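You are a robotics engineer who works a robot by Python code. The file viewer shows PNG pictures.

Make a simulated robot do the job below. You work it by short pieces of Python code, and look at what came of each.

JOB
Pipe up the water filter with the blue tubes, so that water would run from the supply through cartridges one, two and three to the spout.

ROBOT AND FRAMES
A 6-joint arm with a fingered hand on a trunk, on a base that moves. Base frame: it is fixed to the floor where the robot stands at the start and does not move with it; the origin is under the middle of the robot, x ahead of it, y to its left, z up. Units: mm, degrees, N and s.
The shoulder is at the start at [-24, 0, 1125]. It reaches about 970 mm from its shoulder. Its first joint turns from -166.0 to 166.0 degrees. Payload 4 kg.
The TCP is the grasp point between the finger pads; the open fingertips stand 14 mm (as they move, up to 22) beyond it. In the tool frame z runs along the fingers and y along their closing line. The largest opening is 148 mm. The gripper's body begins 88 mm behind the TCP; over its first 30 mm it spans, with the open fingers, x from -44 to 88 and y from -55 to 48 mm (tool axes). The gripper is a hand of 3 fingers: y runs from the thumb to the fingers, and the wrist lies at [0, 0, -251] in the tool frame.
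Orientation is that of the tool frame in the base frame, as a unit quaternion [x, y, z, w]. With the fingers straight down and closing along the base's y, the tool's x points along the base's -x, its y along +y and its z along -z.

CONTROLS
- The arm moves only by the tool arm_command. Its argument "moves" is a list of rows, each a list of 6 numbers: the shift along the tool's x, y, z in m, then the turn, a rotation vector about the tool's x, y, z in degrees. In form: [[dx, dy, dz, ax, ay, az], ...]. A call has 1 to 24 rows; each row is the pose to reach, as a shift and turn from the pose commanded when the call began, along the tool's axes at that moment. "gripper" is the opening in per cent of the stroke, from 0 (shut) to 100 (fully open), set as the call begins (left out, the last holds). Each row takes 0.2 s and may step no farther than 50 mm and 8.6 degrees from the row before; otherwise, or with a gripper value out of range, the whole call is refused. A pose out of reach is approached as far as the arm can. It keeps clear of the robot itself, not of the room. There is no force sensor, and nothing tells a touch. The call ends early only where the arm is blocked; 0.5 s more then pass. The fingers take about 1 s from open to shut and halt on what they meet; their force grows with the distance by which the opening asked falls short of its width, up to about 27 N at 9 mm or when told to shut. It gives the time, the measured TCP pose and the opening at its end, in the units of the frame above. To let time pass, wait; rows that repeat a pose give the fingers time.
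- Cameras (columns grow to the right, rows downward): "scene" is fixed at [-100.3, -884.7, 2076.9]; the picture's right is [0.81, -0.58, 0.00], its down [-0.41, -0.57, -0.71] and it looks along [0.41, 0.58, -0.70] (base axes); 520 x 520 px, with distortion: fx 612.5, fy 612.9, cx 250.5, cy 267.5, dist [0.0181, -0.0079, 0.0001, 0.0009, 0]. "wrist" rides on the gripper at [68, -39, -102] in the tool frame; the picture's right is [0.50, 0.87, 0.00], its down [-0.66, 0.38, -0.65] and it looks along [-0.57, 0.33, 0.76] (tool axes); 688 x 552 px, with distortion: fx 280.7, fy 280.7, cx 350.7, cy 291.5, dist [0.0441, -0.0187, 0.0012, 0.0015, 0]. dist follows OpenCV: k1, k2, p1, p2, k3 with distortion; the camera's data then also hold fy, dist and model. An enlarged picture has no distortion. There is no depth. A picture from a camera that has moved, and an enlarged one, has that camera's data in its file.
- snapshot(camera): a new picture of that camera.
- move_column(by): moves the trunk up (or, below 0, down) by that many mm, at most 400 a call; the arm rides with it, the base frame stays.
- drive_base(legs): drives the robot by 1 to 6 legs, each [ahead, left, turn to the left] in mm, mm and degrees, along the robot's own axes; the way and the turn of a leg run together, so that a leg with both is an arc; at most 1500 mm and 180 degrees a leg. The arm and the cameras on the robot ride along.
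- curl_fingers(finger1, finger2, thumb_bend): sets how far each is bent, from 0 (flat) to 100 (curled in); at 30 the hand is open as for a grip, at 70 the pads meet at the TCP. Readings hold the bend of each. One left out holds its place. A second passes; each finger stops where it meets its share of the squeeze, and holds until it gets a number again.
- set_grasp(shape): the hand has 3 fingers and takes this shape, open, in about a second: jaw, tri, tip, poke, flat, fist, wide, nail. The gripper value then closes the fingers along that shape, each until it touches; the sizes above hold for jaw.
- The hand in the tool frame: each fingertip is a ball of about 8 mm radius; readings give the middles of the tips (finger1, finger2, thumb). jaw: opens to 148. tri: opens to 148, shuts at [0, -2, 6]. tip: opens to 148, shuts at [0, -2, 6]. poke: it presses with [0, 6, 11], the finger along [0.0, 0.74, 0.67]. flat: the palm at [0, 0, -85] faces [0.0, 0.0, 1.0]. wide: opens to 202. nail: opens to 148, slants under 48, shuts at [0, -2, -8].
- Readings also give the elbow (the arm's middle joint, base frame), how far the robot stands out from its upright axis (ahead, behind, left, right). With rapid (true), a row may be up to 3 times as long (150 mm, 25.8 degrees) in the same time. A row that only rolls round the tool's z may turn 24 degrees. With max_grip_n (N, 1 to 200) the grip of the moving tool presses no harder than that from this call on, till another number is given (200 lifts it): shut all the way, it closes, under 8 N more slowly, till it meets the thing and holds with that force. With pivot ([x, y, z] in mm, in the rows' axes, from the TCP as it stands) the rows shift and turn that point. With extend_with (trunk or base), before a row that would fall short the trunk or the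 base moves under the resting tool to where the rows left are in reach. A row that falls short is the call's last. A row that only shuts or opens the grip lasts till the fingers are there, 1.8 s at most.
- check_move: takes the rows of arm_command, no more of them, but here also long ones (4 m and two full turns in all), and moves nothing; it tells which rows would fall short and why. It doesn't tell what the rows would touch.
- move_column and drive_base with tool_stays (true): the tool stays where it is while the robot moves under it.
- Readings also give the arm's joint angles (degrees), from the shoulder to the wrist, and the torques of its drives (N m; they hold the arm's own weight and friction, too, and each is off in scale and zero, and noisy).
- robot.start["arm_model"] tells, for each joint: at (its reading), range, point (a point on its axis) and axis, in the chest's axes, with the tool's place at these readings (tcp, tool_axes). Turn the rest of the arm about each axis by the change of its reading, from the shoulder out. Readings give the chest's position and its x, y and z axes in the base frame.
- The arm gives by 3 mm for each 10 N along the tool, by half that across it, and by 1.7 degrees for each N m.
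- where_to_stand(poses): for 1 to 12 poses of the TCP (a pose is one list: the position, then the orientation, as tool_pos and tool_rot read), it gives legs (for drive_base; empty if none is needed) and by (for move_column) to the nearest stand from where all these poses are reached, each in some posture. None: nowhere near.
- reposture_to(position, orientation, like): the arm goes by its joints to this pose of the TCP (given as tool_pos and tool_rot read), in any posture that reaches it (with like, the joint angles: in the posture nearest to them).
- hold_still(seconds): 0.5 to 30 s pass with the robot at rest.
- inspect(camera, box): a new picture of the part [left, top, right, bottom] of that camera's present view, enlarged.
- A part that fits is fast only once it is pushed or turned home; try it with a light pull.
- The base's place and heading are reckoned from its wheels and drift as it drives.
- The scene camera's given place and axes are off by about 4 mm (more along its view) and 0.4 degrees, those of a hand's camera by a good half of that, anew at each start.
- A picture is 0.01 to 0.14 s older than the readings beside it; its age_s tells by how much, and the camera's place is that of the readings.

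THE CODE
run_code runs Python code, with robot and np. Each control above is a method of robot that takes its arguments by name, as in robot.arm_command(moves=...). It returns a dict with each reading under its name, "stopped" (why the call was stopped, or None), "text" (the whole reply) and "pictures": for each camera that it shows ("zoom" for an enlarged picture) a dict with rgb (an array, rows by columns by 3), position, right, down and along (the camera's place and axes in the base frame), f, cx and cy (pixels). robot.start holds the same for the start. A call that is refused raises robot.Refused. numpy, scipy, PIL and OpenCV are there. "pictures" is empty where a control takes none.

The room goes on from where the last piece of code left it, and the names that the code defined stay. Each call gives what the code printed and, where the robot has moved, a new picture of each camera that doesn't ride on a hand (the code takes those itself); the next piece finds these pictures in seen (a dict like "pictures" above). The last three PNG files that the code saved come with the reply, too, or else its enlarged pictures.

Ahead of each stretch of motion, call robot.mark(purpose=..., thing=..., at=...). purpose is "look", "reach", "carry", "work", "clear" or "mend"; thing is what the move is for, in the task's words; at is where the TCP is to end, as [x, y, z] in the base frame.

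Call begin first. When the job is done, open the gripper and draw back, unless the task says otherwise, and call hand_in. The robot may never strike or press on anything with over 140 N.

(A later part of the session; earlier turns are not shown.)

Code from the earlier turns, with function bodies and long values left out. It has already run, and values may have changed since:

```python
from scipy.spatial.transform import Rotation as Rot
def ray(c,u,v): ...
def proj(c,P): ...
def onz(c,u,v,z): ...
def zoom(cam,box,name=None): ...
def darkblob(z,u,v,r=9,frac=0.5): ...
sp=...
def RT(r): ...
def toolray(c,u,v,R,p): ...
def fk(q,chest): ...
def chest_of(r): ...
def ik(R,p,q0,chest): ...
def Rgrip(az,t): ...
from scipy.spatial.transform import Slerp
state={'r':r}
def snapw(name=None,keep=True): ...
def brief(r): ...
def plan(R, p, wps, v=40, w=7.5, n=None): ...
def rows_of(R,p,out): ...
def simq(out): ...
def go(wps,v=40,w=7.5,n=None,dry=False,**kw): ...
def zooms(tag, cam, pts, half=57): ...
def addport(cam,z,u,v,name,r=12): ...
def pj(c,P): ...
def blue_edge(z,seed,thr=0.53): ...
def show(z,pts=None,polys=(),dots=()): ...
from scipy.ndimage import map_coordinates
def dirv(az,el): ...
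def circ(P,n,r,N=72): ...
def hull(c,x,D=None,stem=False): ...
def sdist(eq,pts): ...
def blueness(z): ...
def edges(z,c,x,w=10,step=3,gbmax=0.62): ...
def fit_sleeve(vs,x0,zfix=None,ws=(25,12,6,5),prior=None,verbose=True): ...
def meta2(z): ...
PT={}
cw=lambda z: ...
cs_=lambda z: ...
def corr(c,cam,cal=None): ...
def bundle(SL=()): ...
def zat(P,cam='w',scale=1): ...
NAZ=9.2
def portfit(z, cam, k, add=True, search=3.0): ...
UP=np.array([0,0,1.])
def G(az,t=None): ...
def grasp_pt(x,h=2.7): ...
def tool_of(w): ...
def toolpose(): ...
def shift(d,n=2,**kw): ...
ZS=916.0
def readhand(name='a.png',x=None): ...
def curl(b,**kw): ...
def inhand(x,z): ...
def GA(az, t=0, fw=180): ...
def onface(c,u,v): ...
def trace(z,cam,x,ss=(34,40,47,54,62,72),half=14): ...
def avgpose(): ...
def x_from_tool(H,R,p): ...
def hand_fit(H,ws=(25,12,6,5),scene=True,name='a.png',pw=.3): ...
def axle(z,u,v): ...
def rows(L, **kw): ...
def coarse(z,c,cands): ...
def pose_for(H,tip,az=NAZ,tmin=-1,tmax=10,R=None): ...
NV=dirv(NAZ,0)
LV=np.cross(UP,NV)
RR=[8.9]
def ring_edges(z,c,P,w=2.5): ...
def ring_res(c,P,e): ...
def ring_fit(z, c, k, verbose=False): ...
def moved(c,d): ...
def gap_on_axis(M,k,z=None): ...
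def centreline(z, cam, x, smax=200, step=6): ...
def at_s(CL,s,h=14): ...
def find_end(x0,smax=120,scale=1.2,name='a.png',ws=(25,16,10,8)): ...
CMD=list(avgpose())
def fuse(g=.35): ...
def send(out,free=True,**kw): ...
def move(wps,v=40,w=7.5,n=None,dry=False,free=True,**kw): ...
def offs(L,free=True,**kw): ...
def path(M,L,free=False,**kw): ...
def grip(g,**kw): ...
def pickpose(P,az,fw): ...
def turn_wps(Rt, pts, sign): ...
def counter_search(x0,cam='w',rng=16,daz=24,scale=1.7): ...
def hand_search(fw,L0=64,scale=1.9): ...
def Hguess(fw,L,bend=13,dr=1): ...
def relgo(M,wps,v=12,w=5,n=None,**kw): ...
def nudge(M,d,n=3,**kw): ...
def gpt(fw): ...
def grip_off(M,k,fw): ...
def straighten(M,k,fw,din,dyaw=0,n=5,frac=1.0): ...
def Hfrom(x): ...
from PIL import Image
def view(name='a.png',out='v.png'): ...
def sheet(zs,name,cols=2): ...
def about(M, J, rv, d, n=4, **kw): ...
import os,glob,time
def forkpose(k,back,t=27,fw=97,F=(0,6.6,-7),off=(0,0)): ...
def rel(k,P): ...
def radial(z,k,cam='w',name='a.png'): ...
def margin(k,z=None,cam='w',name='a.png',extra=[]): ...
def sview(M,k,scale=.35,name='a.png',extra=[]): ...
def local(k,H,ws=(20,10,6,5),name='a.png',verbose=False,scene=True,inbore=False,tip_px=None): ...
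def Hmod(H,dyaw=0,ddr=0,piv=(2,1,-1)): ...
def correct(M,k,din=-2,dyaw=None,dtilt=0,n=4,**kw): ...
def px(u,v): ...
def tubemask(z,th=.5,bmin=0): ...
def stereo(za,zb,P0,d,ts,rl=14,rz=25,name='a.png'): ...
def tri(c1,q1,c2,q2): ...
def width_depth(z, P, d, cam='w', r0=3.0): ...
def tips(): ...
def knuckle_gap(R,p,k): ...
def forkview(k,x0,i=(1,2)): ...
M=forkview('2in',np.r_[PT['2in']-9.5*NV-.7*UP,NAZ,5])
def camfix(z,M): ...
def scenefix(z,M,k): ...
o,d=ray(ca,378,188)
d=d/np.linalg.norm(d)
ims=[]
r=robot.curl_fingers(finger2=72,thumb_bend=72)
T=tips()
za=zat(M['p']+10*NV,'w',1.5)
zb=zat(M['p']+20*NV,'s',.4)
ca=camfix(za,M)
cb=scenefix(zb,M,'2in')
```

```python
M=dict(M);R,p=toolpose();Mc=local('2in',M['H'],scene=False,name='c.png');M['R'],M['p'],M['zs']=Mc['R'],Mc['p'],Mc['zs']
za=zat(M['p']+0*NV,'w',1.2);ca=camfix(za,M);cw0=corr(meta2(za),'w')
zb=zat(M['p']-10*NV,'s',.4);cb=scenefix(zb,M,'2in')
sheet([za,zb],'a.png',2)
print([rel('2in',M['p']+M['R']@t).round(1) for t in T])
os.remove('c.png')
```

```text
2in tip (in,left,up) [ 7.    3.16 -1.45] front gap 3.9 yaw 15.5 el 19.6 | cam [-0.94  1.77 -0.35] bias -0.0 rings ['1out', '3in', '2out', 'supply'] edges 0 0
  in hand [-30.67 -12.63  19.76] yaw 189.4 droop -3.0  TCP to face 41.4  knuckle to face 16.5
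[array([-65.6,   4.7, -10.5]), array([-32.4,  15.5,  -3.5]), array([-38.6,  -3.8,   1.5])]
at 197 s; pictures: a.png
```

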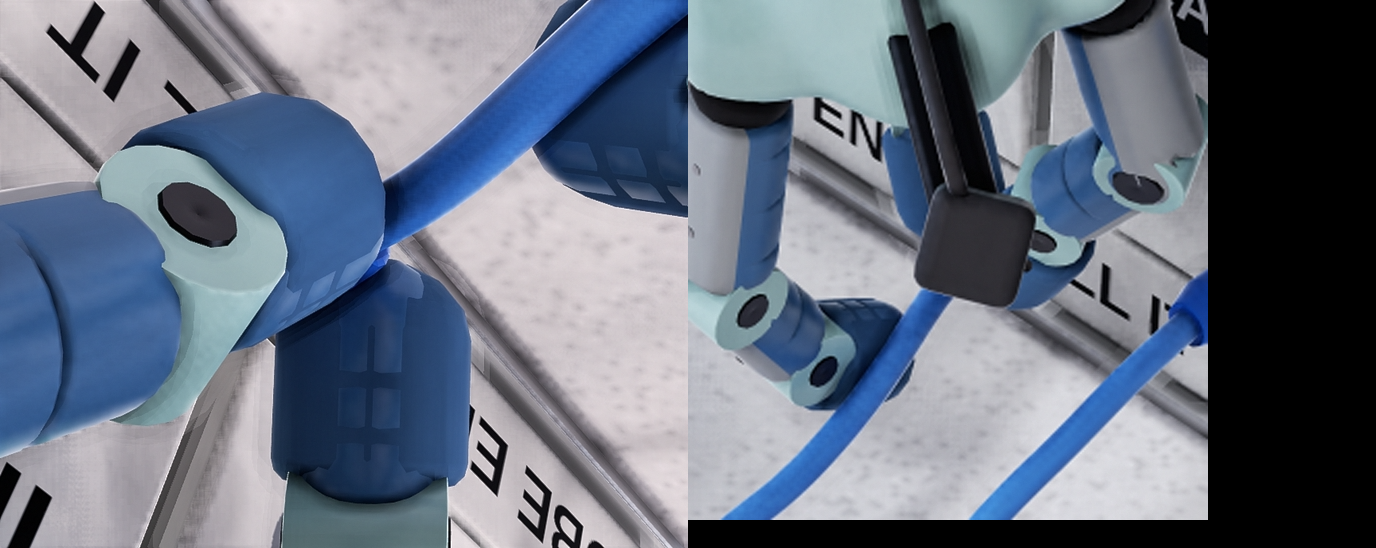

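```python
def tool_to_true(Q,M):
    R,p=toolpose();return M['p']+M['R']@(R.T@(Q-p))
for q in [(372,228),(400,205),(450,160),(500,112),(560,62)]:
    o,d=ray(ca,*q);d=d/np.linalg.norm(d);print(q,[rel('2in',o+t*d).round(1) for t in (120,130,140,150)])
for q,q2 in [((410,198),(450,160)),((440,168),(490,122)),((490,122),(530,85))]:
    o,d=ray(cw0,*q);o2,d2=ray(cw0,*q2);A=o+135*d/np.linalg.norm(d)
    for t2 in (126,131,136):
        B=o+t2*d2/np.linalg.norm(d2);Q=width_depth(za,A,(B-A)/np.linalg.norm(B-A),r0=3.05)
        if Q is not None: print(q,t2,rel('2in',tool_to_true(Q,M)).round(1),np.linalg.norm(Q-o).round(1))
for q in [(932-688,300),(900-688,352),(865-688,405)]:
    o,d=ray(cb,*q);print(q,[rel('2in',o+d*(PT['2in'][2]+h-o[2])/d[2]).round(1) for h in (0,-5,-10,-15)])
```

```text
(372, 228) [array([-51.1,  -5.2,   6.7]), array([-45.6,  -0.2,   0.1]), array([-40. ,   4.7,  -6.6]), array([-34.4,   9.7, -13.3])]
(400, 205) [array([-53.6,  -5.1,   4.8]), array([-48.2,  -0.1,  -2. ]), array([-42.9,   4.9,  -8.8]), array([-37.5,   9.8, -15.7])]
(450, 160) [array([-58.1,  -5.2,   1.3]), array([-53.2,  -0.3,  -5.8]), array([-48.2,   4.7, -12.9]), array([-43.2,   9.6, -20. ])]
(500, 112) [array([-62.8,  -5.7,  -2.1]), array([-58.3,  -0.8,  -9.5]), array([-53.7,   4.1, -16.9]), array([-49.1,   9. , -24.3])]
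(560, 62) [array([-68.3,  -6. ,  -5.4]), array([-64.2,  -1.1, -13.1]), array([-60.1,   3.8, -20.8]), array([-55.9,   8.7, -28.5])]
(410, 198) 126 [-47.9   3.3  -8.8] 136.5
(410, 198) 131 [-46.9   4.5 -10.8] 139.0
(410, 198) 136 [-42.4   5.9  -9.7] 141.4
(440, 168) 126 [-51.4   3.9 -11.5] 137.0
(440, 168) 131 [-50.1   5.1 -13.3] 139.6
(440, 168) 136 [-46.1   6.2 -12.3] 141.4
(490, 122) 126 [-55.3   2.9 -12. ] 135.0
(490, 122) 131 [-55.3   2.9 -12. ] 135.0
(490, 122) 136 [-55.3   2.9 -12. ] 135.0
(244, 300) [array([-59.3,  -4.4,   0. ]), array([-55. ,  -0.6,  -5. ]), array([-50.8,   3.2, -10. ]), array([-46.6,   7. , -15. ])]
(212, 352) [array([-74. , -10.3,   0. ]), array([-69.8,  -6.5,  -5. ]), array([-65.7,  -2.7, -10. ]), array([-61.5,   1.1, -15. ])]
(177, 405) [array([-89.1, -15.9,   0. ]), array([-85. , -12.1,  -5. ]), array([-80.9,  -8.4, -10. ]), array([-76.8,  -4.6, -15. ])]
at 197 s; pictures: none, as the robot has not moved
```

```python
r=robot.curl_fingers(finger2=65,thumb_bend=65);state['r']=r;brief(r)
time.sleep(.4);T=tips();print(T.round(1))
Mc=local('2in',Hfrom(np.r_[PT['2in']-9.5*NV-.7*UP,NAZ+2,6]),scene=False,name='a.png');M['R'],M['p'],M['zs']=Mc['R'],Mc['p'],Mc['zs']
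za=zat(M['p']+10*NV,'w',1.5);zb=zat(M['p']+20*NV,'s',.4);ca=camfix(za,M);cb=scenefix(zb,M,'2in')
print([rel('2in',M['p']+M['R']@t).round(1) for t in T])
sheet([za,zb],'a.png',2)
```

```text
{'stopped': None, 'clock': 198.2, 'tool_pos': [708.3, 110.5, 969.1], 'bend': [60.0, 64.0, 64.0], 'fingertips': [[23.2, 13.6, 6.3], [-16.2, 7.5, 5.6], [-0.2, -20.8, 5.9]], 'joint angles': [-10.5, 24.0, 0.0, 74.9, -2.8, 52.9, -112.0], 'joint torques': [-0.48, -17.26, 0.13, -9.52, -0.24, -0.49, -0.06]}
[[ 22.4  12.5   5.9]
 [-16.8   7.3   6.1]
 [ -1.  -21.8   6.3]]
2in tip (in,left,up) [-3.17 -2.66  3.19] front gap 15.0 yaw 7.5 el 5.1 | cam [-0.57  1.23 -1.28] bias -2.8 rings ['1out', '3in', '2in', 'supply'] edges 138 0
  in hand [-21.05 -14.13   8.74] yaw 196.6 droop 11.9  TCP to face 41.5  knuckle to face 16.7
[array([-64.2,   2.3, -10. ]), array([-27.9,  13.6,   1. ]), array([-30.2, -19.5,  -0.1])]
at 198 s; pictures: scene, a.png
```

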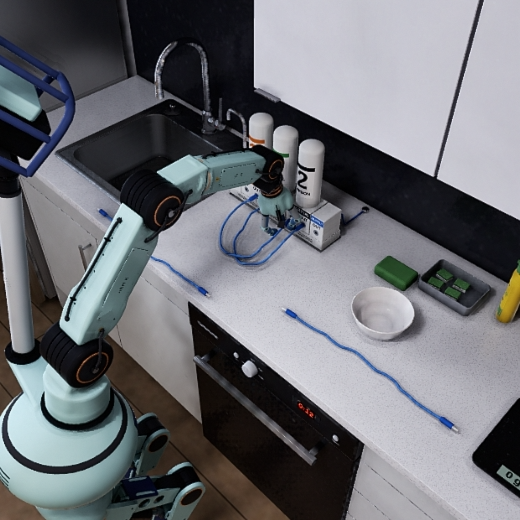

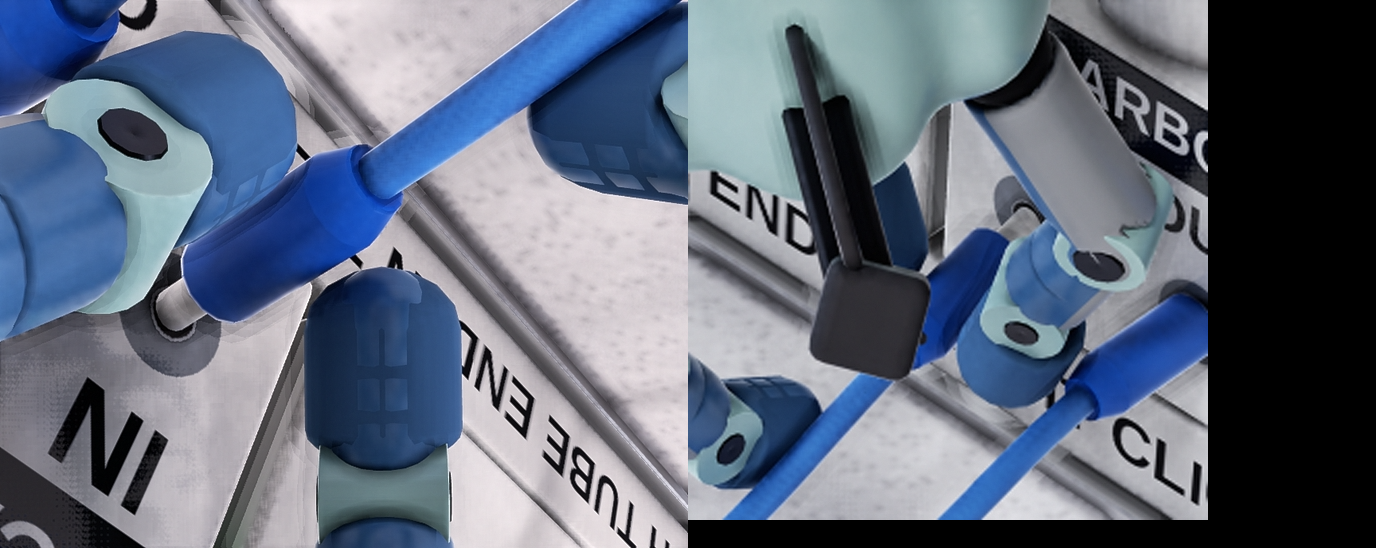

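```python
M=local('2in',Hfrom(np.r_[PT['2in']-10.5*NV-1*UP-1*LV,NAZ+7,7]),inbore=True)
n=dirv(M['x'][3],M['x'][4]);J=M['x'][:3]-29.7*n;print('rear',rel('2in',J))
print([rel('2in',M['p']+M['R']@t).round(1) for t in T])
za=zat(M['p']-5*NV,'w',1.4);ca=camfix(za,M);R,p=toolpose()
for s in (36,42,48,54,60):
    A=M['x'][:3]-s*n;A=p+R@(M['R'].T@(A-M['p']));Q=width_depth(za,A,n,r0=3.05)
    print(s,None if Q is None else rel('2in',tool_to_true(Q,M)).round(1))
Image.fromarray(show(za,None,[hull(ca,M['x'])[0]],pj(ca,np.array([M['x'][:3]-s*n for s in range(30,70,6)])))).save('b.png')
```

```text
2in tip (in,left,up) [ 1.85 -0.17  0.06] front gap 9.9 yaw 5.5 el 9.3 | cam [-0.51  1.25 -1.3 ] bias 0.6 rings ['1out', '3in', '2in', 'supply'] edges 137 40
  in hand [-25.55 -13.    14.04] yaw 198.7 droop 7.8  TCP to face 41.4  knuckle to face 16.6
2in view angle 43.0 tan 0.93
rear [-39.11  -4.12  -6.67]
[array([-64.1,   2.3, -10. ]), array([-27.9,  13.6,   1. ]), array([-30.2, -19.4,  -0.1])]
36 [-44.7  -2.4 -12.9]
42 [-50.7  -3.7 -12.8]
48 [-56.6  -5.1 -12.8]
54 [-56.1  19.8 -68.1]
60 [-63.2  13.8 -58.5]
at 198 s; pictures: a.png, b.png
```

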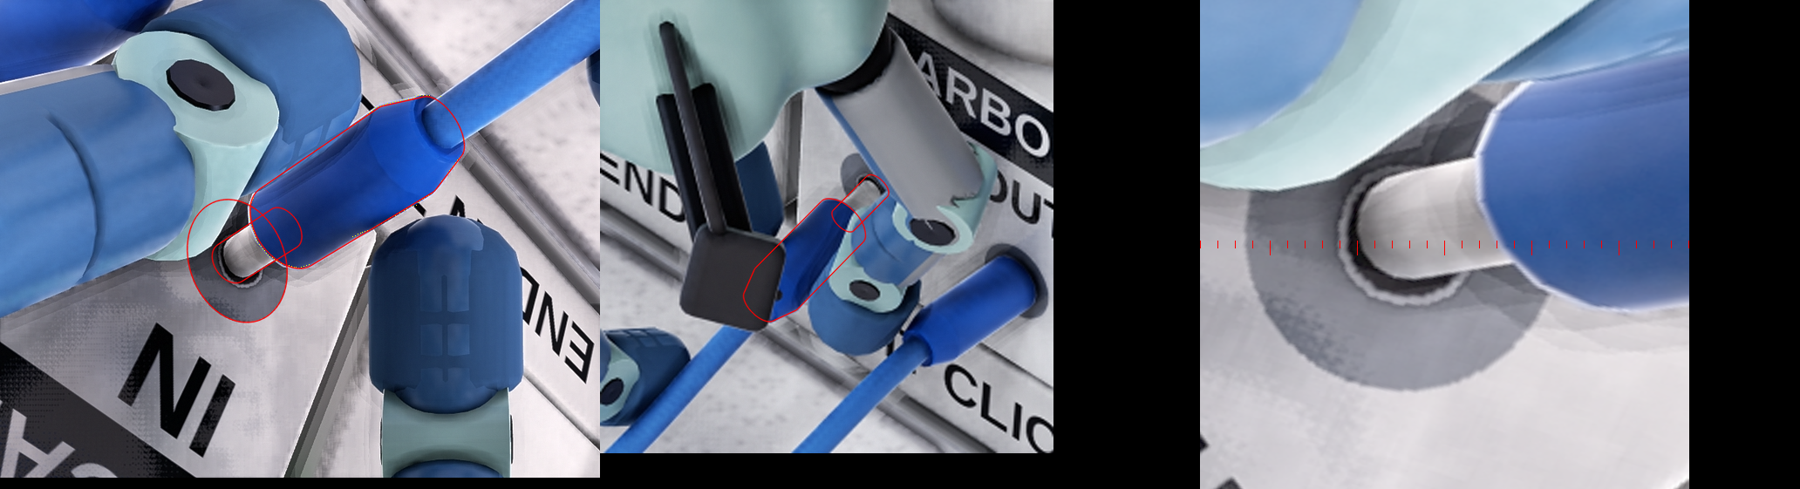

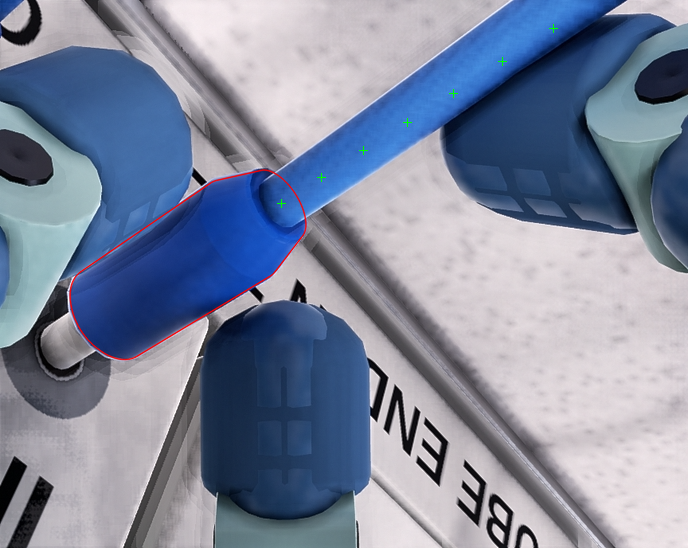

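```python
def pinchpose(Pc,az,t,fw,zb=6,yo=-3):
    R=GA(az,t,fw);return R,np.array(Pc)-R@np.array([0,yo,zb])
Pc=M['x'][:3]-45*n+np.array([0,0,-.8]);print(rel('2in',Pc))
Rf,pf=pinchpose(Pc,NAZ+5.5,21,184)
Rm=Slerp([0,1],Rot.from_matrix([M['R'],Rf]))(.45).as_matrix();pm=M['p']+.25*(pf-M['p'])+.5*LV
robot.mark(purpose='mend',thing='blue tube',at=[float(v) for v in pf])
r=relgo(M,[(Rm,pm),(Rf,pf)],v=6,w=5)
M=local('2in',Hfrom(M['x']),inbore=True);T=np.array(r['fingertips'])
n=dirv(M['x'][3],M['x'][4]);print('tips',[rel('2in',M['p']+M['R']@t).round(1) for t in T])
print('tube in tool',[(M['R'].T@(M['x'][:3]-s*n-M['p'])).round(1) for s in (30,45,58)])
za=zat(M['p']+5*NV,'w',1.6);ca=camfix(za,M);zb=zat(M['p'],'s',.4);cb=scenefix(zb,M,'2in');L=np.array([M['x'][:3]-s*n for s in range(30,70,6)])
sheet([show(za,None,[hull(ca,M['x'])[0]],pj(ca,L)),show(zb,None,[hull(cb,M['x'])[0]],pj(cb,L))],'b.png',2)
```

```text
[-54.14  -5.57  -9.93]
{'stopped': None, 'clock': 199.9, 'tool_pos': [692.1, 104.8, 961.8], 'bend': [60.0, 65.0, 65.0], 'fingertips': [[23.2, 13.6, 6.3], [-14.8, 9.1, 6.0], [0.3, -17.3, 6.4]], 'joint angles': [-9.4, 19.6, 0.0, 84.5, -0.1, 44.1, -99.6], 'joint torques': [-0.96, -16.42, 0.42, -9.0, -0.2, -0.59, -0.01]}
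cmd [693.1  106.16 961.63] reading-cmd [-0.5  -0.57 -0.22] opening 23.4
2in tip (in,left,up) [1.98 0.13 0.17] front gap 9.8 yaw 7.3 el 9.6 | cam [-0.29  1.62  0.3 ] bias -0.0 rings ['1out', '3in', '2in', 'supply'] edges 0 0
  in hand [-44.84  -6.76  15.24] yaw 182.3 droop 11.2  TCP to face 57.5  knuckle to face 28.8
2in view angle 30.0 tan 0.58
tips [array([-78.9,   7.5, -18.2]), array([-43.2,   9.2,  -4.3]), array([-52.8, -19.3,  -9.3])]
tube in tool [array([-15.4,  -5.6,   9.4]), array([-0.7, -5. ,  6.5]), array([12. , -4.5,  4. ])]
at 200 s; pictures: scene, a.png, b.png
```

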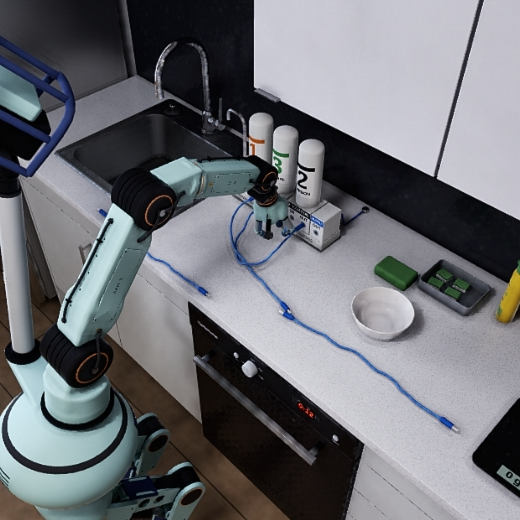

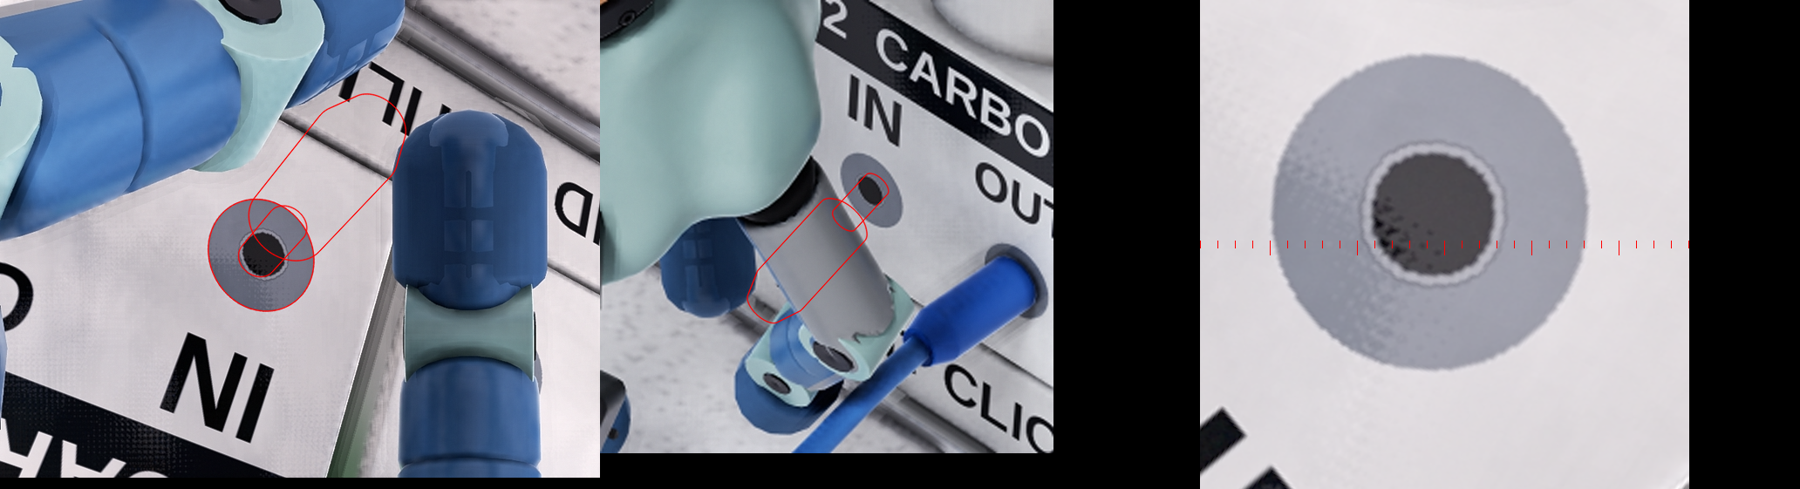

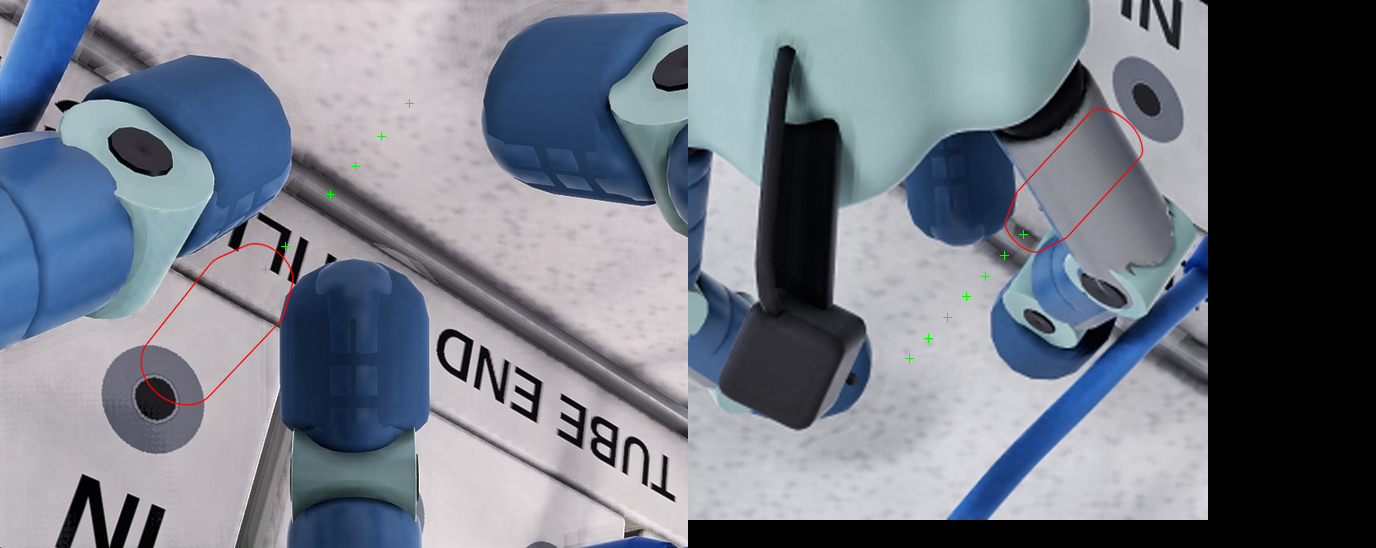

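```python
z=zoom('scene',[225,235,335,345]);z2=zoom('scene',[258,285,308,335])
sheet([z,z2],'a.png',2);Image.open('a.png').resize((1700,850)).save('a.png')
```

```text
at 200 s; pictures: a.png
```

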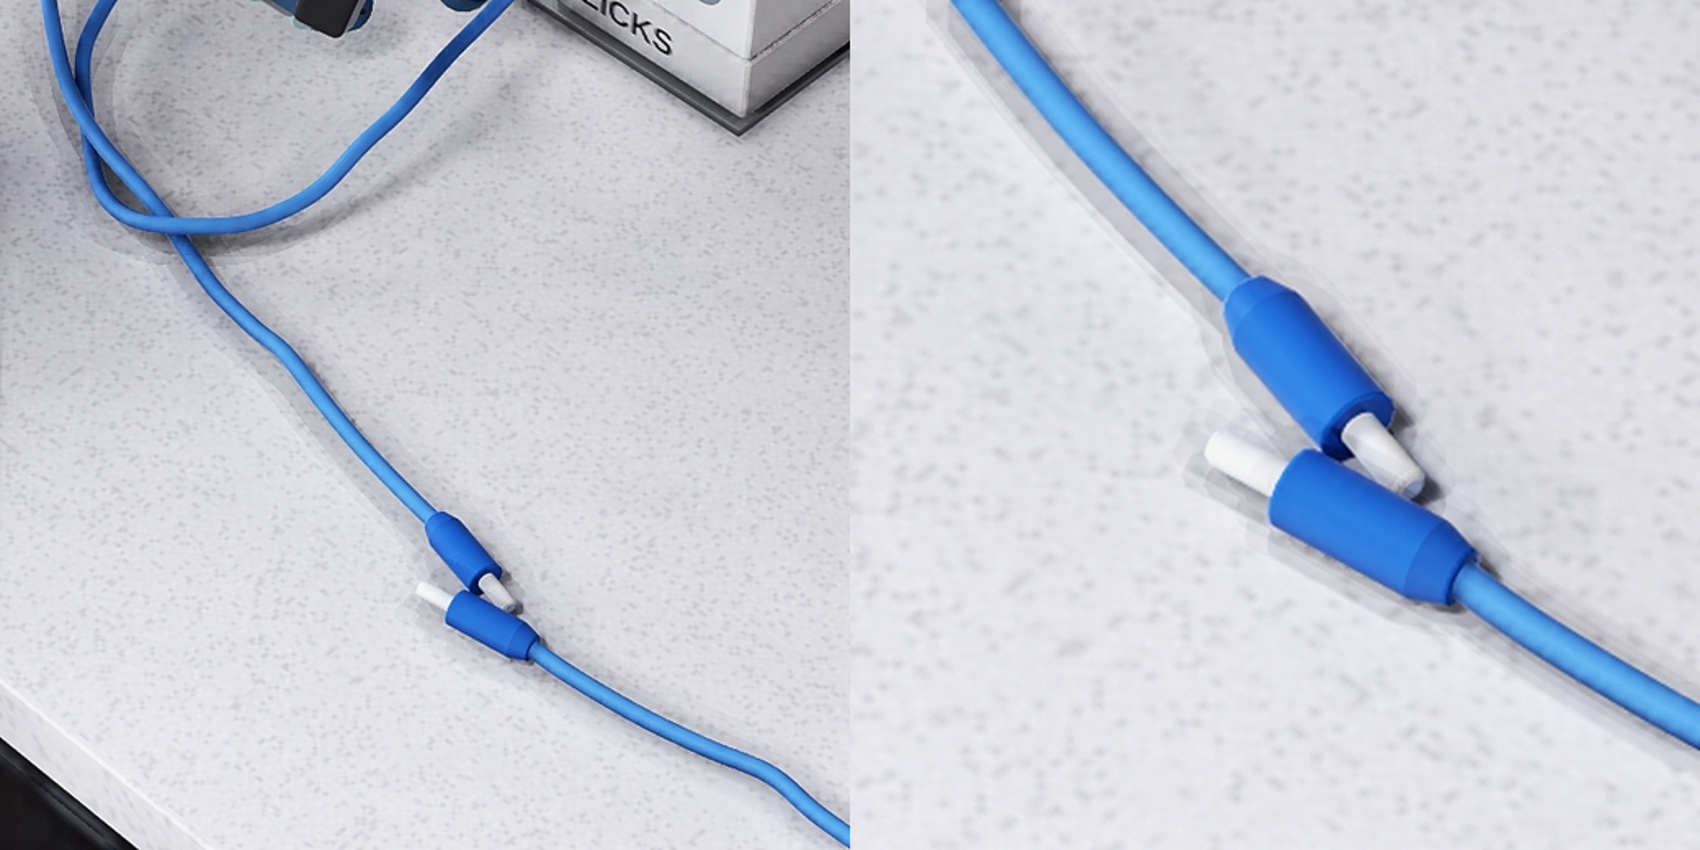

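```python
c=corr(meta2(z2),'s');k_=520/850
Pf=onz(c,(1360-850)*k_,425*k_,916.3);print('front',Pf)
for h in (916,919,922): print(h,onz(c,(1242-850)*k_,293*k_,h),np.linalg.norm(onz(c,(1242-850)*k_,293*k_,h)-Pf))
for h in (918,922,926): print(h,onz(c,(1130-850)*k_,185*k_,h))
Pr=onz(c,(1242-850)*k_,293*k_,919.5);n=(Pf-Pr)/np.linalg.norm(Pf-Pr)
x0=np.r_[Pf,np.degrees(np.arctan2(n[1],n[0])),np.degrees(np.arcsin(n[2]))]
xe,E,im=fit_sleeve([('s',z2)],x0,ws=(16,10,8),prior=lambda y:[(y[2]-916.3)*10,(y[4]+6)*.5])
sheet(im,'a.png',1)
ne=dirv(xe[3],xe[4]);Pg=xe[:3]-53*ne;print(Pg)
Rk,pk=pinchpose(Pg,xe[3]+3,0,180,zb=-6.5,yo=-4)
p0=CMD[1].copy();R0=CMD[0].copy()
wps=[(R0,p0+16*UP-8*NV)]+turn_wps(Rk,[(.2,[655,80,1005]),(.75,[590,-5,992]),(1,pk+[0,0,30])],-1)
out=plan(R0,p0,wps,36,7.8);Q=simq(out);print(len(out),Q.min(0).round(0),Q.max(0).round(0))
state['post']='nail';print([round(knuckle_gap(a,b,'2in')) for a,b in out[:6]])
```

```text
front [ 558.11 -112.99  916.3 ]
916 [559.93 -81.87 916.  ] 31.178146370348244
919 [558.22 -83.95 919.  ] 29.17154893901301
922 [556.51 -86.02 922.  ] 27.61054280109494
918 [558.26 -56.09 918.  ]
922 [555.99 -58.95 922.  ]
926 [553.71 -61.81 926.  ]
sleeve [ 557.47 -113.99  916.3   -92.09   -3.94] [(167, 0.53, -0.05)]
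[559.4  -61.15 919.94]
17 [ -11.   12.    0.   85.  -10.   45. -100.    0.] [ 8. 18.  0. 96.  2. 66. -9.  0.]
[28, 35, 42, 49, 57, 65]
at 200 s; pictures: a.png
```

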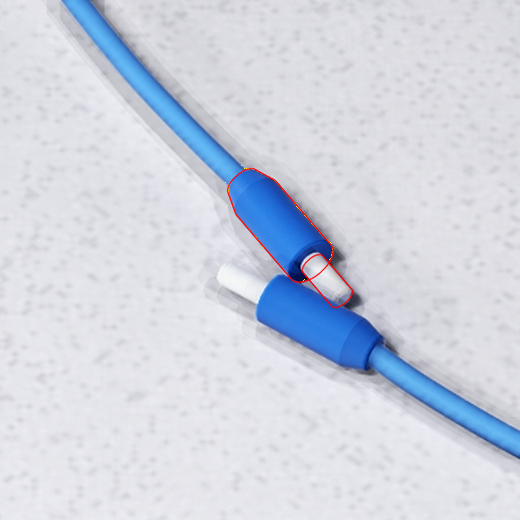

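```python
robot.mark(purpose='mend',thing='blue tube',at=[float(v) for v in pk])
r=send(out,True,gripper=15)
vs=[('w',zat(xe[:3]-12*ne)),('s',zat(xe[:3]-12*ne,'s',.6))]
xe2,E,im=fit_sleeve(vs,xe,ws=(25,16,10,6,5),prior=lambda y:[(y[2]-916.3)*5]);ne=dirv(xe2[3],xe2[4])
R,p=toolpose();za=zat(pk,'w',2.0);zb=zat(pk,'s',.6)
for s in (38,45,53,60,68,76):
    Q=width_depth(za,xe2[:3]-s*ne,ne,r0=3.05);print(s,(xe2[:3]-s*ne).round(1),None if Q is None else Q.round(1))
sheet(im+[za,zb],'a.png',2)
```

```text
{'stopped': None, 'clock': 203.8, 'tool_pos': [562.9, -61.5, 946.3], 'bend': [70.0, 70.0, 57.0], 'fingertips': [[15.6, 10.2, -8.0], [-15.9, 9.1, -8.1], [0.5, -18.8, -8.5]], 'joint angles': [7.9, 12.7, 0.0, 95.9, 1.6, 60.2, -9.1], 'joint torques': [1.54, -13.54, 0.21, -8.77, -0.31, -0.05, -0.04]}
cmd [562.98 -61.67 944.03] reading-cmd [-1.19 -1.65  1.68] opening 21.2
sleeve [ 557.38 -113.41  917.46  -95.47    3.4 ] [(157, 0.94, 0.14), (153, 1.48, 0.63)]
38 [561.  -75.6 915.2] [563.3 -76.5 904.8]
45 [561.7 -68.7 914.8] [562.7 -69.3 906.2]
53 [562.4 -60.7 914.3] [561.9 -61.  908.4]
60 [563.1 -53.8 913.9] [561.4 -53.8 910.2]
68 [563.8 -45.8 913.4] None
76 [564.6 -37.9 912.9] None
at 204 s; pictures: scene, a.png
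```

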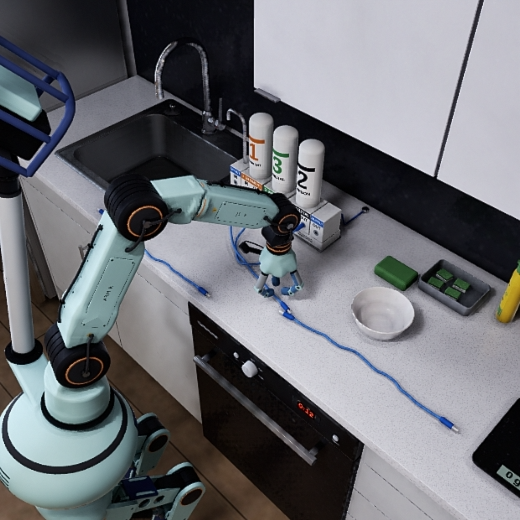

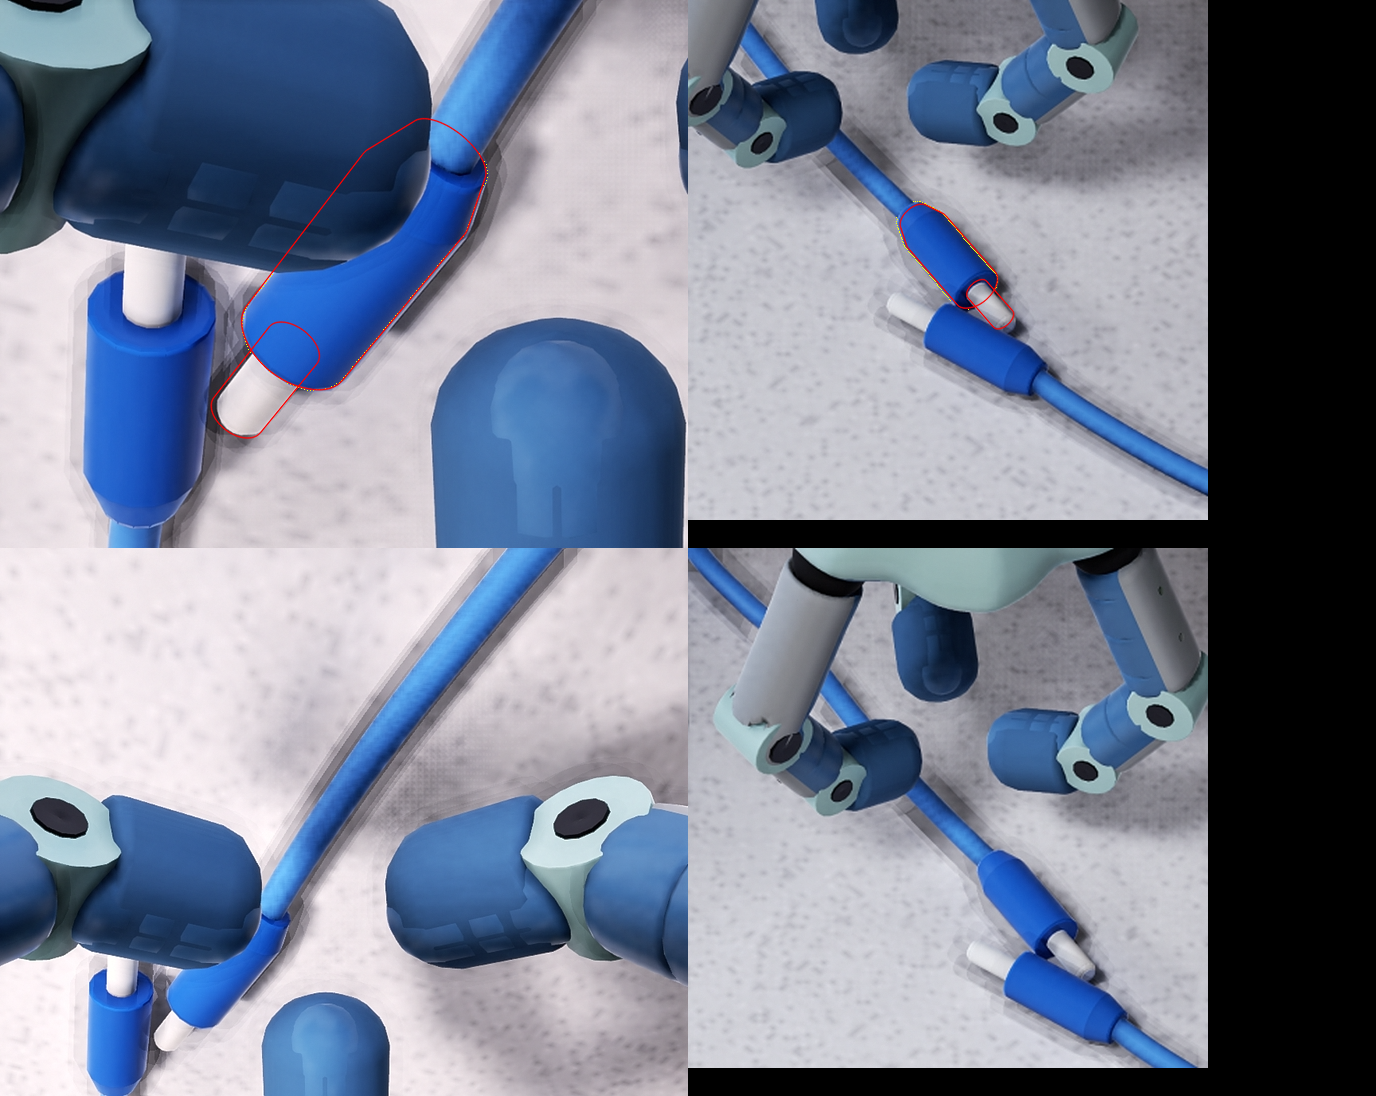

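```python
zs_=zat(xe[:3]-15*ne,'s',.7);zw_=zat(np.array([548,-118,916.]),'w',1.0)
cs_=corr(meta2(zs_),'s');cw_=corr(meta2(zw_),'w')
xD0=np.r_[onz(corr(meta2(z2),'s'),(1290-850)*k_,485*k_,916),102,0]
xDs,_,i1=fit_sleeve([('s',zs_)],xD0,zfix=ZS,ws=(16,10,8));xDw,_,i2=fit_sleeve([('w',zw_)],xDs,zfix=ZS,ws=(25,12,6,5))
dS=xDw[:3]-xDs[:3];print(dS)
def centre_plane(z,c,P,d,w=9):
    bl=blueness(z);o=c['position'];v=P-o;v-=(v@d)*d;v/=np.linalg.norm(v);l=np.cross(d,v);t=np.arange(-w,w+.01,.02)
    q=pj(c,P+np.outer(t,l));pr=map_coordinates(bl,[q[:,1],q[:,0]],order=1)>.36;i=len(t)//2
    if not pr[i]: return None
    a=i-np.argmax(~pr[i::-1]);b=i+np.argmax(~pr[i:]);return l,(t[a]+t[b])/2,t[b]-t[a]
def two_view(P,d,views):
    for it in range(2):
        m=[centre_plane(z,c,P,d) for z,c in views]
        if any(a is None for a in m): return None,None
        P=P+np.linalg.solve(np.array([m[0][0],m[1][0],d]),[m[0][1],m[1][1],0])
    return P,[round(a[2],1) for a in m]
cs2=moved(cs_,dS);ca=corr(meta2(za),'w')
for s in (33,38,45,52,58,80,88,95,105):
    P,w_=two_view(np.array([559.5,-113.5+s,917+(s-30)*.07]),dirv(-92,-4),[(za,ca),(zs_,cs2)]);print(s,None if P is None else P.round(1),w_)
sheet(i1+i2,'a.png',2)
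```

```text
sleeve [ 542.72 -116.06  916.    108.46    0.01] [(152, 0.47, 0.57)]
sleeve [ 542.79 -116.57  916.01  108.38   -1.92] [(150, 0.96, 0.73)]
[ 0.07 -0.51  0.01]
33 [559.1 -80.5 918.1] [np.float64(5.7), np.float64(7.0)]
38 [559.6 -75.4 916.2] [np.float64(5.7), np.float64(5.9)]
45 [559.5 -68.4 916.2] [np.float64(5.7), np.float64(6.0)]
52 [559.4 -61.3 916.2] [np.float64(5.8), np.float64(5.9)]
58 [559.5 -55.3 916.2] [np.float64(5.8), np.float64(5.9)]
80 [559.2 -33.5 920.5] [np.float64(5.9), np.float64(15.2)]
88 [558.7 -25.7 924.2] [np.float64(5.8), np.float64(2.8)]
95 [561.7 -18.2 916.5] [np.float64(5.8), np.float64(5.8)]
105 None None
at 204 s; pictures: a.png
```

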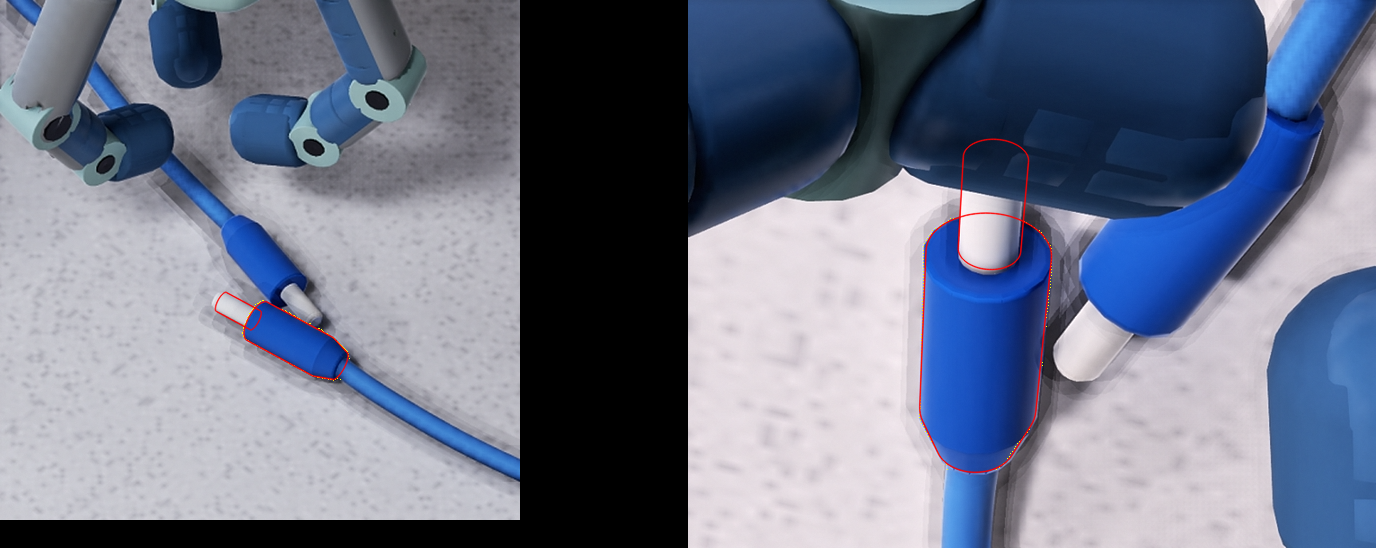

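```python
Rk=GA(-91,5,180);Pg=np.array([559.4,-60.3,916.2]);pk=Pg-Rk@np.array([0,-4,-5.2]);print(pk)
robot.mark(purpose='mend',thing='blue tube',at=[float(v) for v in pk])
r=move([(Rk,pk+[0,0,8]),(Rk,pk)],v=14,free=False)
robot.mark(purpose='carry',thing='blue tube',at=[float(v) for v in PT['2in']-87*NV])
r=offs([[0,0,0]]*4,False,gripper=0,max_grip_n=5)
r=offs([[1,1,6],[2,3,14],[3,6,22]],True)
H=hand_search(180,54);R,p=toolpose();x0=x_from_tool(H,R,p);d=dirv(x0[3],x0[4])
vs=[('w',zat(x0[:3]-12*d)),('s',zat(x0[:3]-12*d,'s',.5))]
xf,E,im=fit_sleeve(vs,x0,ws=(25,16,10,6,5));H=Hfrom(xf);print(H,'rear',H[0]-29.7*H[1],np.degrees(np.arctan2(H[1][1],H[1][0]))%360,np.degrees(np.arcsin(H[1][2])))
sheet(im+[zat(p,'w',1.6)],'a.png',3)
```

```text
[563.39 -60.82 911.02]
{'stopped': None, 'clock': 205.3, 'tool_pos': [564.6, -61.1, 911.4], 'bend': [70.0, 70.0, 57.0], 'fingertips': [[15.6, 10.2, -8.0], [-15.9, 9.1, -8.1], [0.5, -18.8, -8.5]], 'joint angles': [4.8, 15.0, 0.0, 98.2, -5.2, 55.3, -0.7], 'joint torques': [0.21, -14.17, 0.22, -8.4, -0.23, -0.08, -0.01]}
cmd [563.39 -60.82 911.02] reading-cmd [ 0.53 -0.64  0.12] opening 21.2
{'stopped': None, 'clock': 206.6, 'tool_pos': [564.7, -61.1, 911.6], 'bend': [73.0, 74.0, 61.0], 'fingertips': [[9.5, 6.5, -7.7], [-8.2, 4.8, -8.1], [-0.6, -12.0, -7.3]], 'joint angles': [4.8, 15.0, 0.0, 98.2, -5.2, 55.3, -0.7], 'joint torques': [0.51, -13.95, 0.3, -8.23, -0.3, 0.05, -0.03]}
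cmd [563.39 -60.82 911.02] reading-cmd [ 0.62 -0.64  0.26] opening 4.3
{'stopped': None, 'clock': 207.8, 'tool_pos': [567.6, -56.1, 932.8], 'bend': [73.0, 74.0, 61.0], 'fingertips': [[9.5, 6.5, -7.7], [-7.0, 5.6, -8.1], [-0.6, -12.0, -7.3]], 'joint angles': [4.2, 13.9, 0.0, 96.1, -5.2, 58.6, -0.3], 'joint torques': [0.84, -14.58, 0.18, -8.92, -0.23, 0.16, -0.12]}
cmd [566.71 -55.31 932.98] reading-cmd [ 0.92 -1.4  -0.13] opening 4.0
coarse 0.25
sleeve [ 560.08 -107.8   934.46  -96.32   -1.33] [(224, 0.71, 0.12), (201, 1.35, 0.27)]
(array([-51.48,  -6.08,   3.19]), array([-0.99, -0.09,  0.11])) rear [-22.1   -3.31  -0.17] 185.3878459674967 6.4870619117431865
at 208 s; pictures: scene, a.png
```

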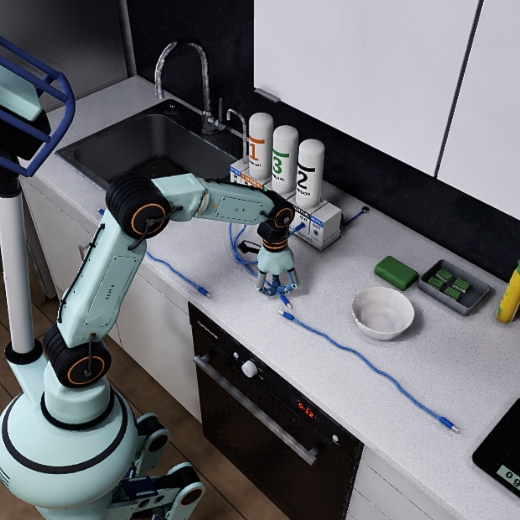

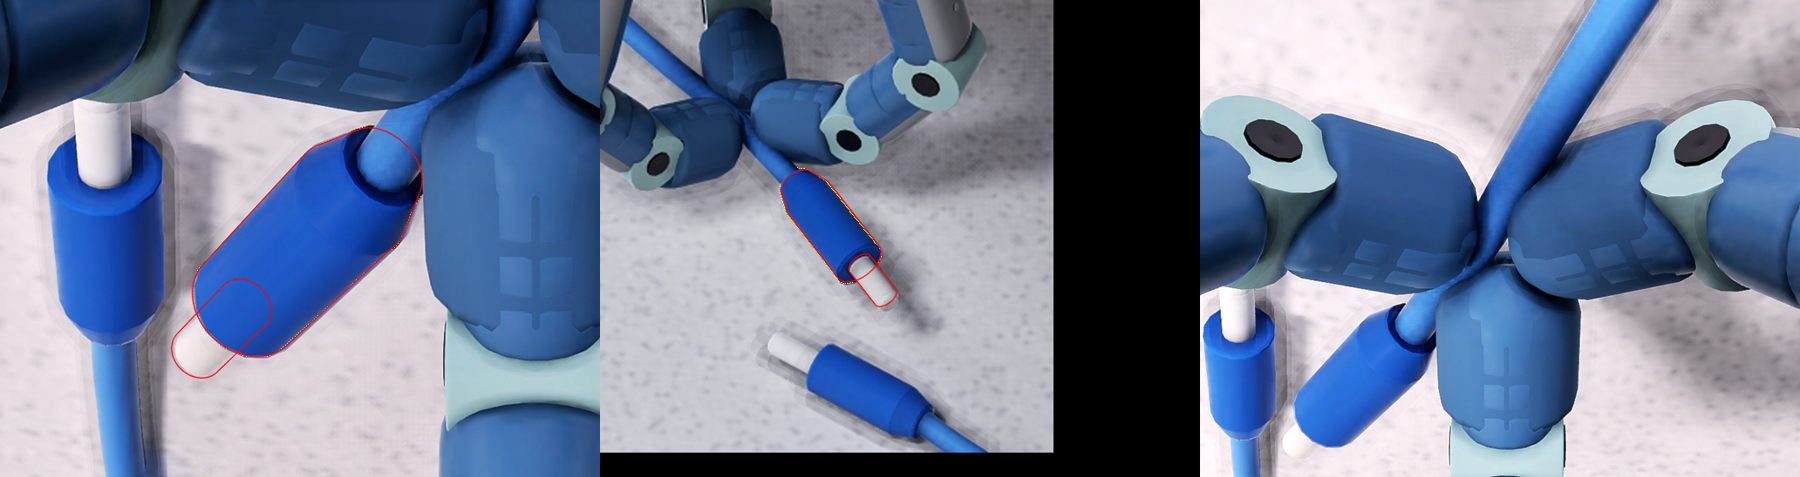

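```python
Hc=Hmod(H,7,0,piv=(0,-1,-3))
Rt,pt=pose_for(Hc,PT['2in']-20*NV,tmin=6,tmax=10);print(pt)
robot.mark(purpose='carry',thing='blue tube',at=[float(v) for v in pt])
wps=turn_wps(Rt,[(.25,[574,-5,968]),(.7,[600,65,985]),(.96,[640,100,977]),(1,pt)],+1)
out=move(wps,v=28,dry=True)
r=send(out,True,gripper=0,max_grip_n=15)
H=hand_search(180,52);M=local('2in',H)
```

```text
[666.13 107.53 962.5 ]
18 rows; q min [ -11.   11.    0.   74.   -6.   59. -100.    0.] max [ 4. 24.  0. 96. -3. 64. -3.  0.] end [ -11.   24.    0.   74.   -3.   64. -100.    0.]
every row is in reach
fingertips at the last pose, as now bent (base frame): [[656.0, 110.0, 968.0], [671.0, 115.0, 971.0], [671.0, 97.0, 969.0]]
{'stopped': None, 'clock': 212.0, 'tool_pos': [666.5, 108.5, 962.3], 'bend': [74.0, 75.0, 62.0], 'fingertips': [[8.4, 5.7, -7.8], [-6.4, 4.6, -9.1], [0.7, -10.7, -8.2]], 'joint angles': [-11.1, 24.6, 0.0, 73.5, -2.5, 64.4, -99.9], 'joint torques': [-0.58, -16.85, 0.24, -9.25, -0.21, -0.21, -0.05]}
cmd [666.17 108.1  962.33] reading-cmd [ 0.13  1.62 -0.48] opening 3.3
coarse 0.38
2in tip (in,left,up) [-21.2   17.98  -0.38] front gap 32.8 yaw 14.0 el 2.4 | cam [ 0.47  1.86 -0.35] bias -1.2 rings ['1out', '3out', '2in', 'supply'] edges 133 61
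  in hand [-51.47  -1.4    2.34] yaw 178.5 droop 3.7  TCP to face 83.3  knuckle to face 36.0
at 212 s; pictures: scene, a.png
```

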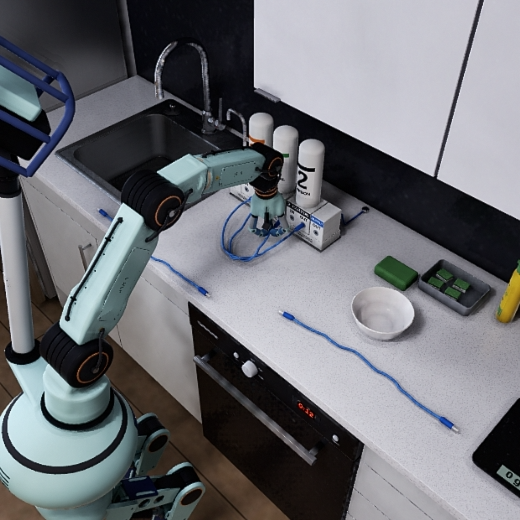

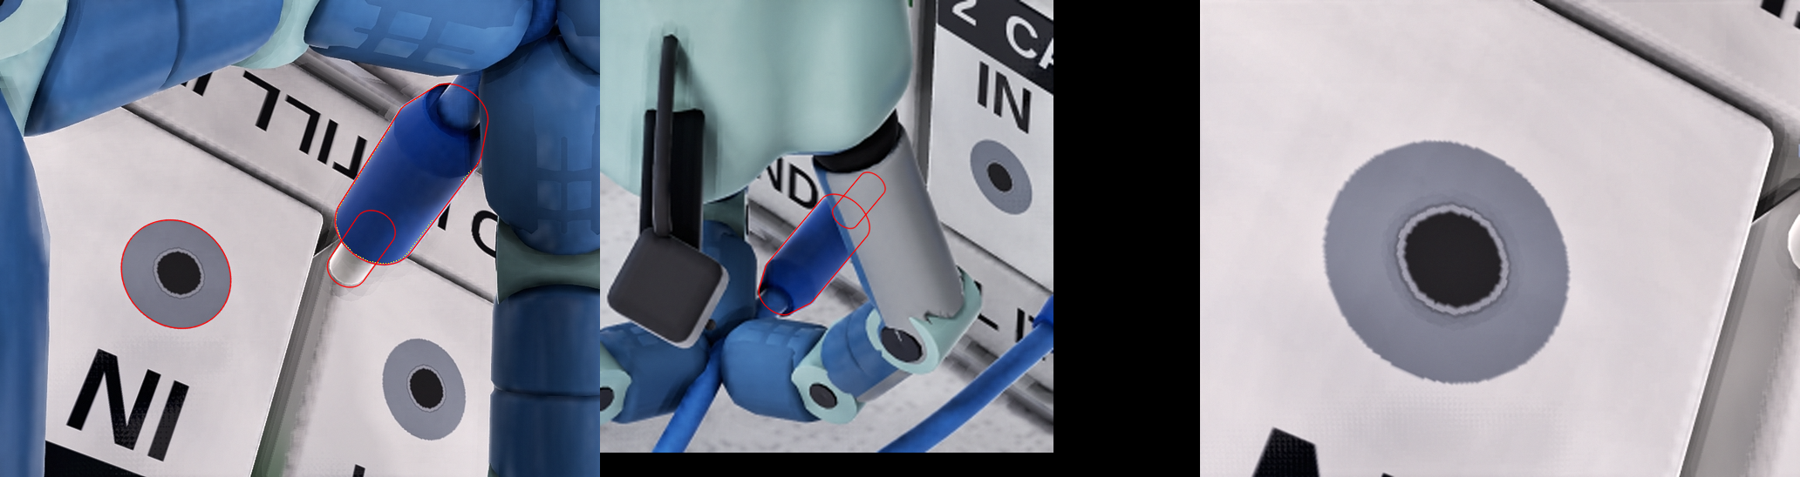

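```python
robot.mark(purpose='carry',thing='blue tube',at=[float(v) for v in CMD[1]+15*NV-6*LV])
Hn=Hmod(M['H'],1.5,.5,piv=(0,-1,-3))
Rt=GA(NAZ+2.5,7.5,np.degrees(np.arctan2(Hn[1][1],Hn[1][0]))%360);Rt,pt=pose_for(Hn,PT['2in']-6*NV,R=Rt)
print(rel('2in',pt),knuckle_gap(Rt,pt,'2in'))
r=relgo(M,[(Rt,pt)],v=8,w=5)
M=local('2in',Hn)
```

```text
[-69.36  -0.    -4.63] 17.865325887470185
{'stopped': None, 'clock': 213.5, 'tool_pos': [680.1, 105.8, 960.7], 'bend': [74.0, 75.0, 62.0], 'fingertips': [[8.4, 5.7, -7.8], [-6.4, 4.6, -9.1], [0.7, -10.7, -8.2]], 'joint angles': [-10.3, 26.0, 0.0, 71.3, -2.2, 63.9, -90.7], 'joint torques': [-0.4, -18.17, 0.33, -9.56, -0.09, -0.57, -0.09]}
cmd [680.81 105.12 961.85] reading-cmd [-0.47  0.6  -0.69] opening 3.3
2in tip (in,left,up) [-6.94 -0.69  0.09] front gap 18.9 yaw 3.6 el 3.0 | cam [ 0.58  1.49 -0.89] bias -1.2 rings ['1out', '3in', '2in', 'supply'] edges 134 33
  in hand [-50.95  -2.13   2.3 ] yaw 178.9 droop 4.5  TCP to face 69.8  knuckle to face 18.2
at 213 s; pictures: scene, a.png
```

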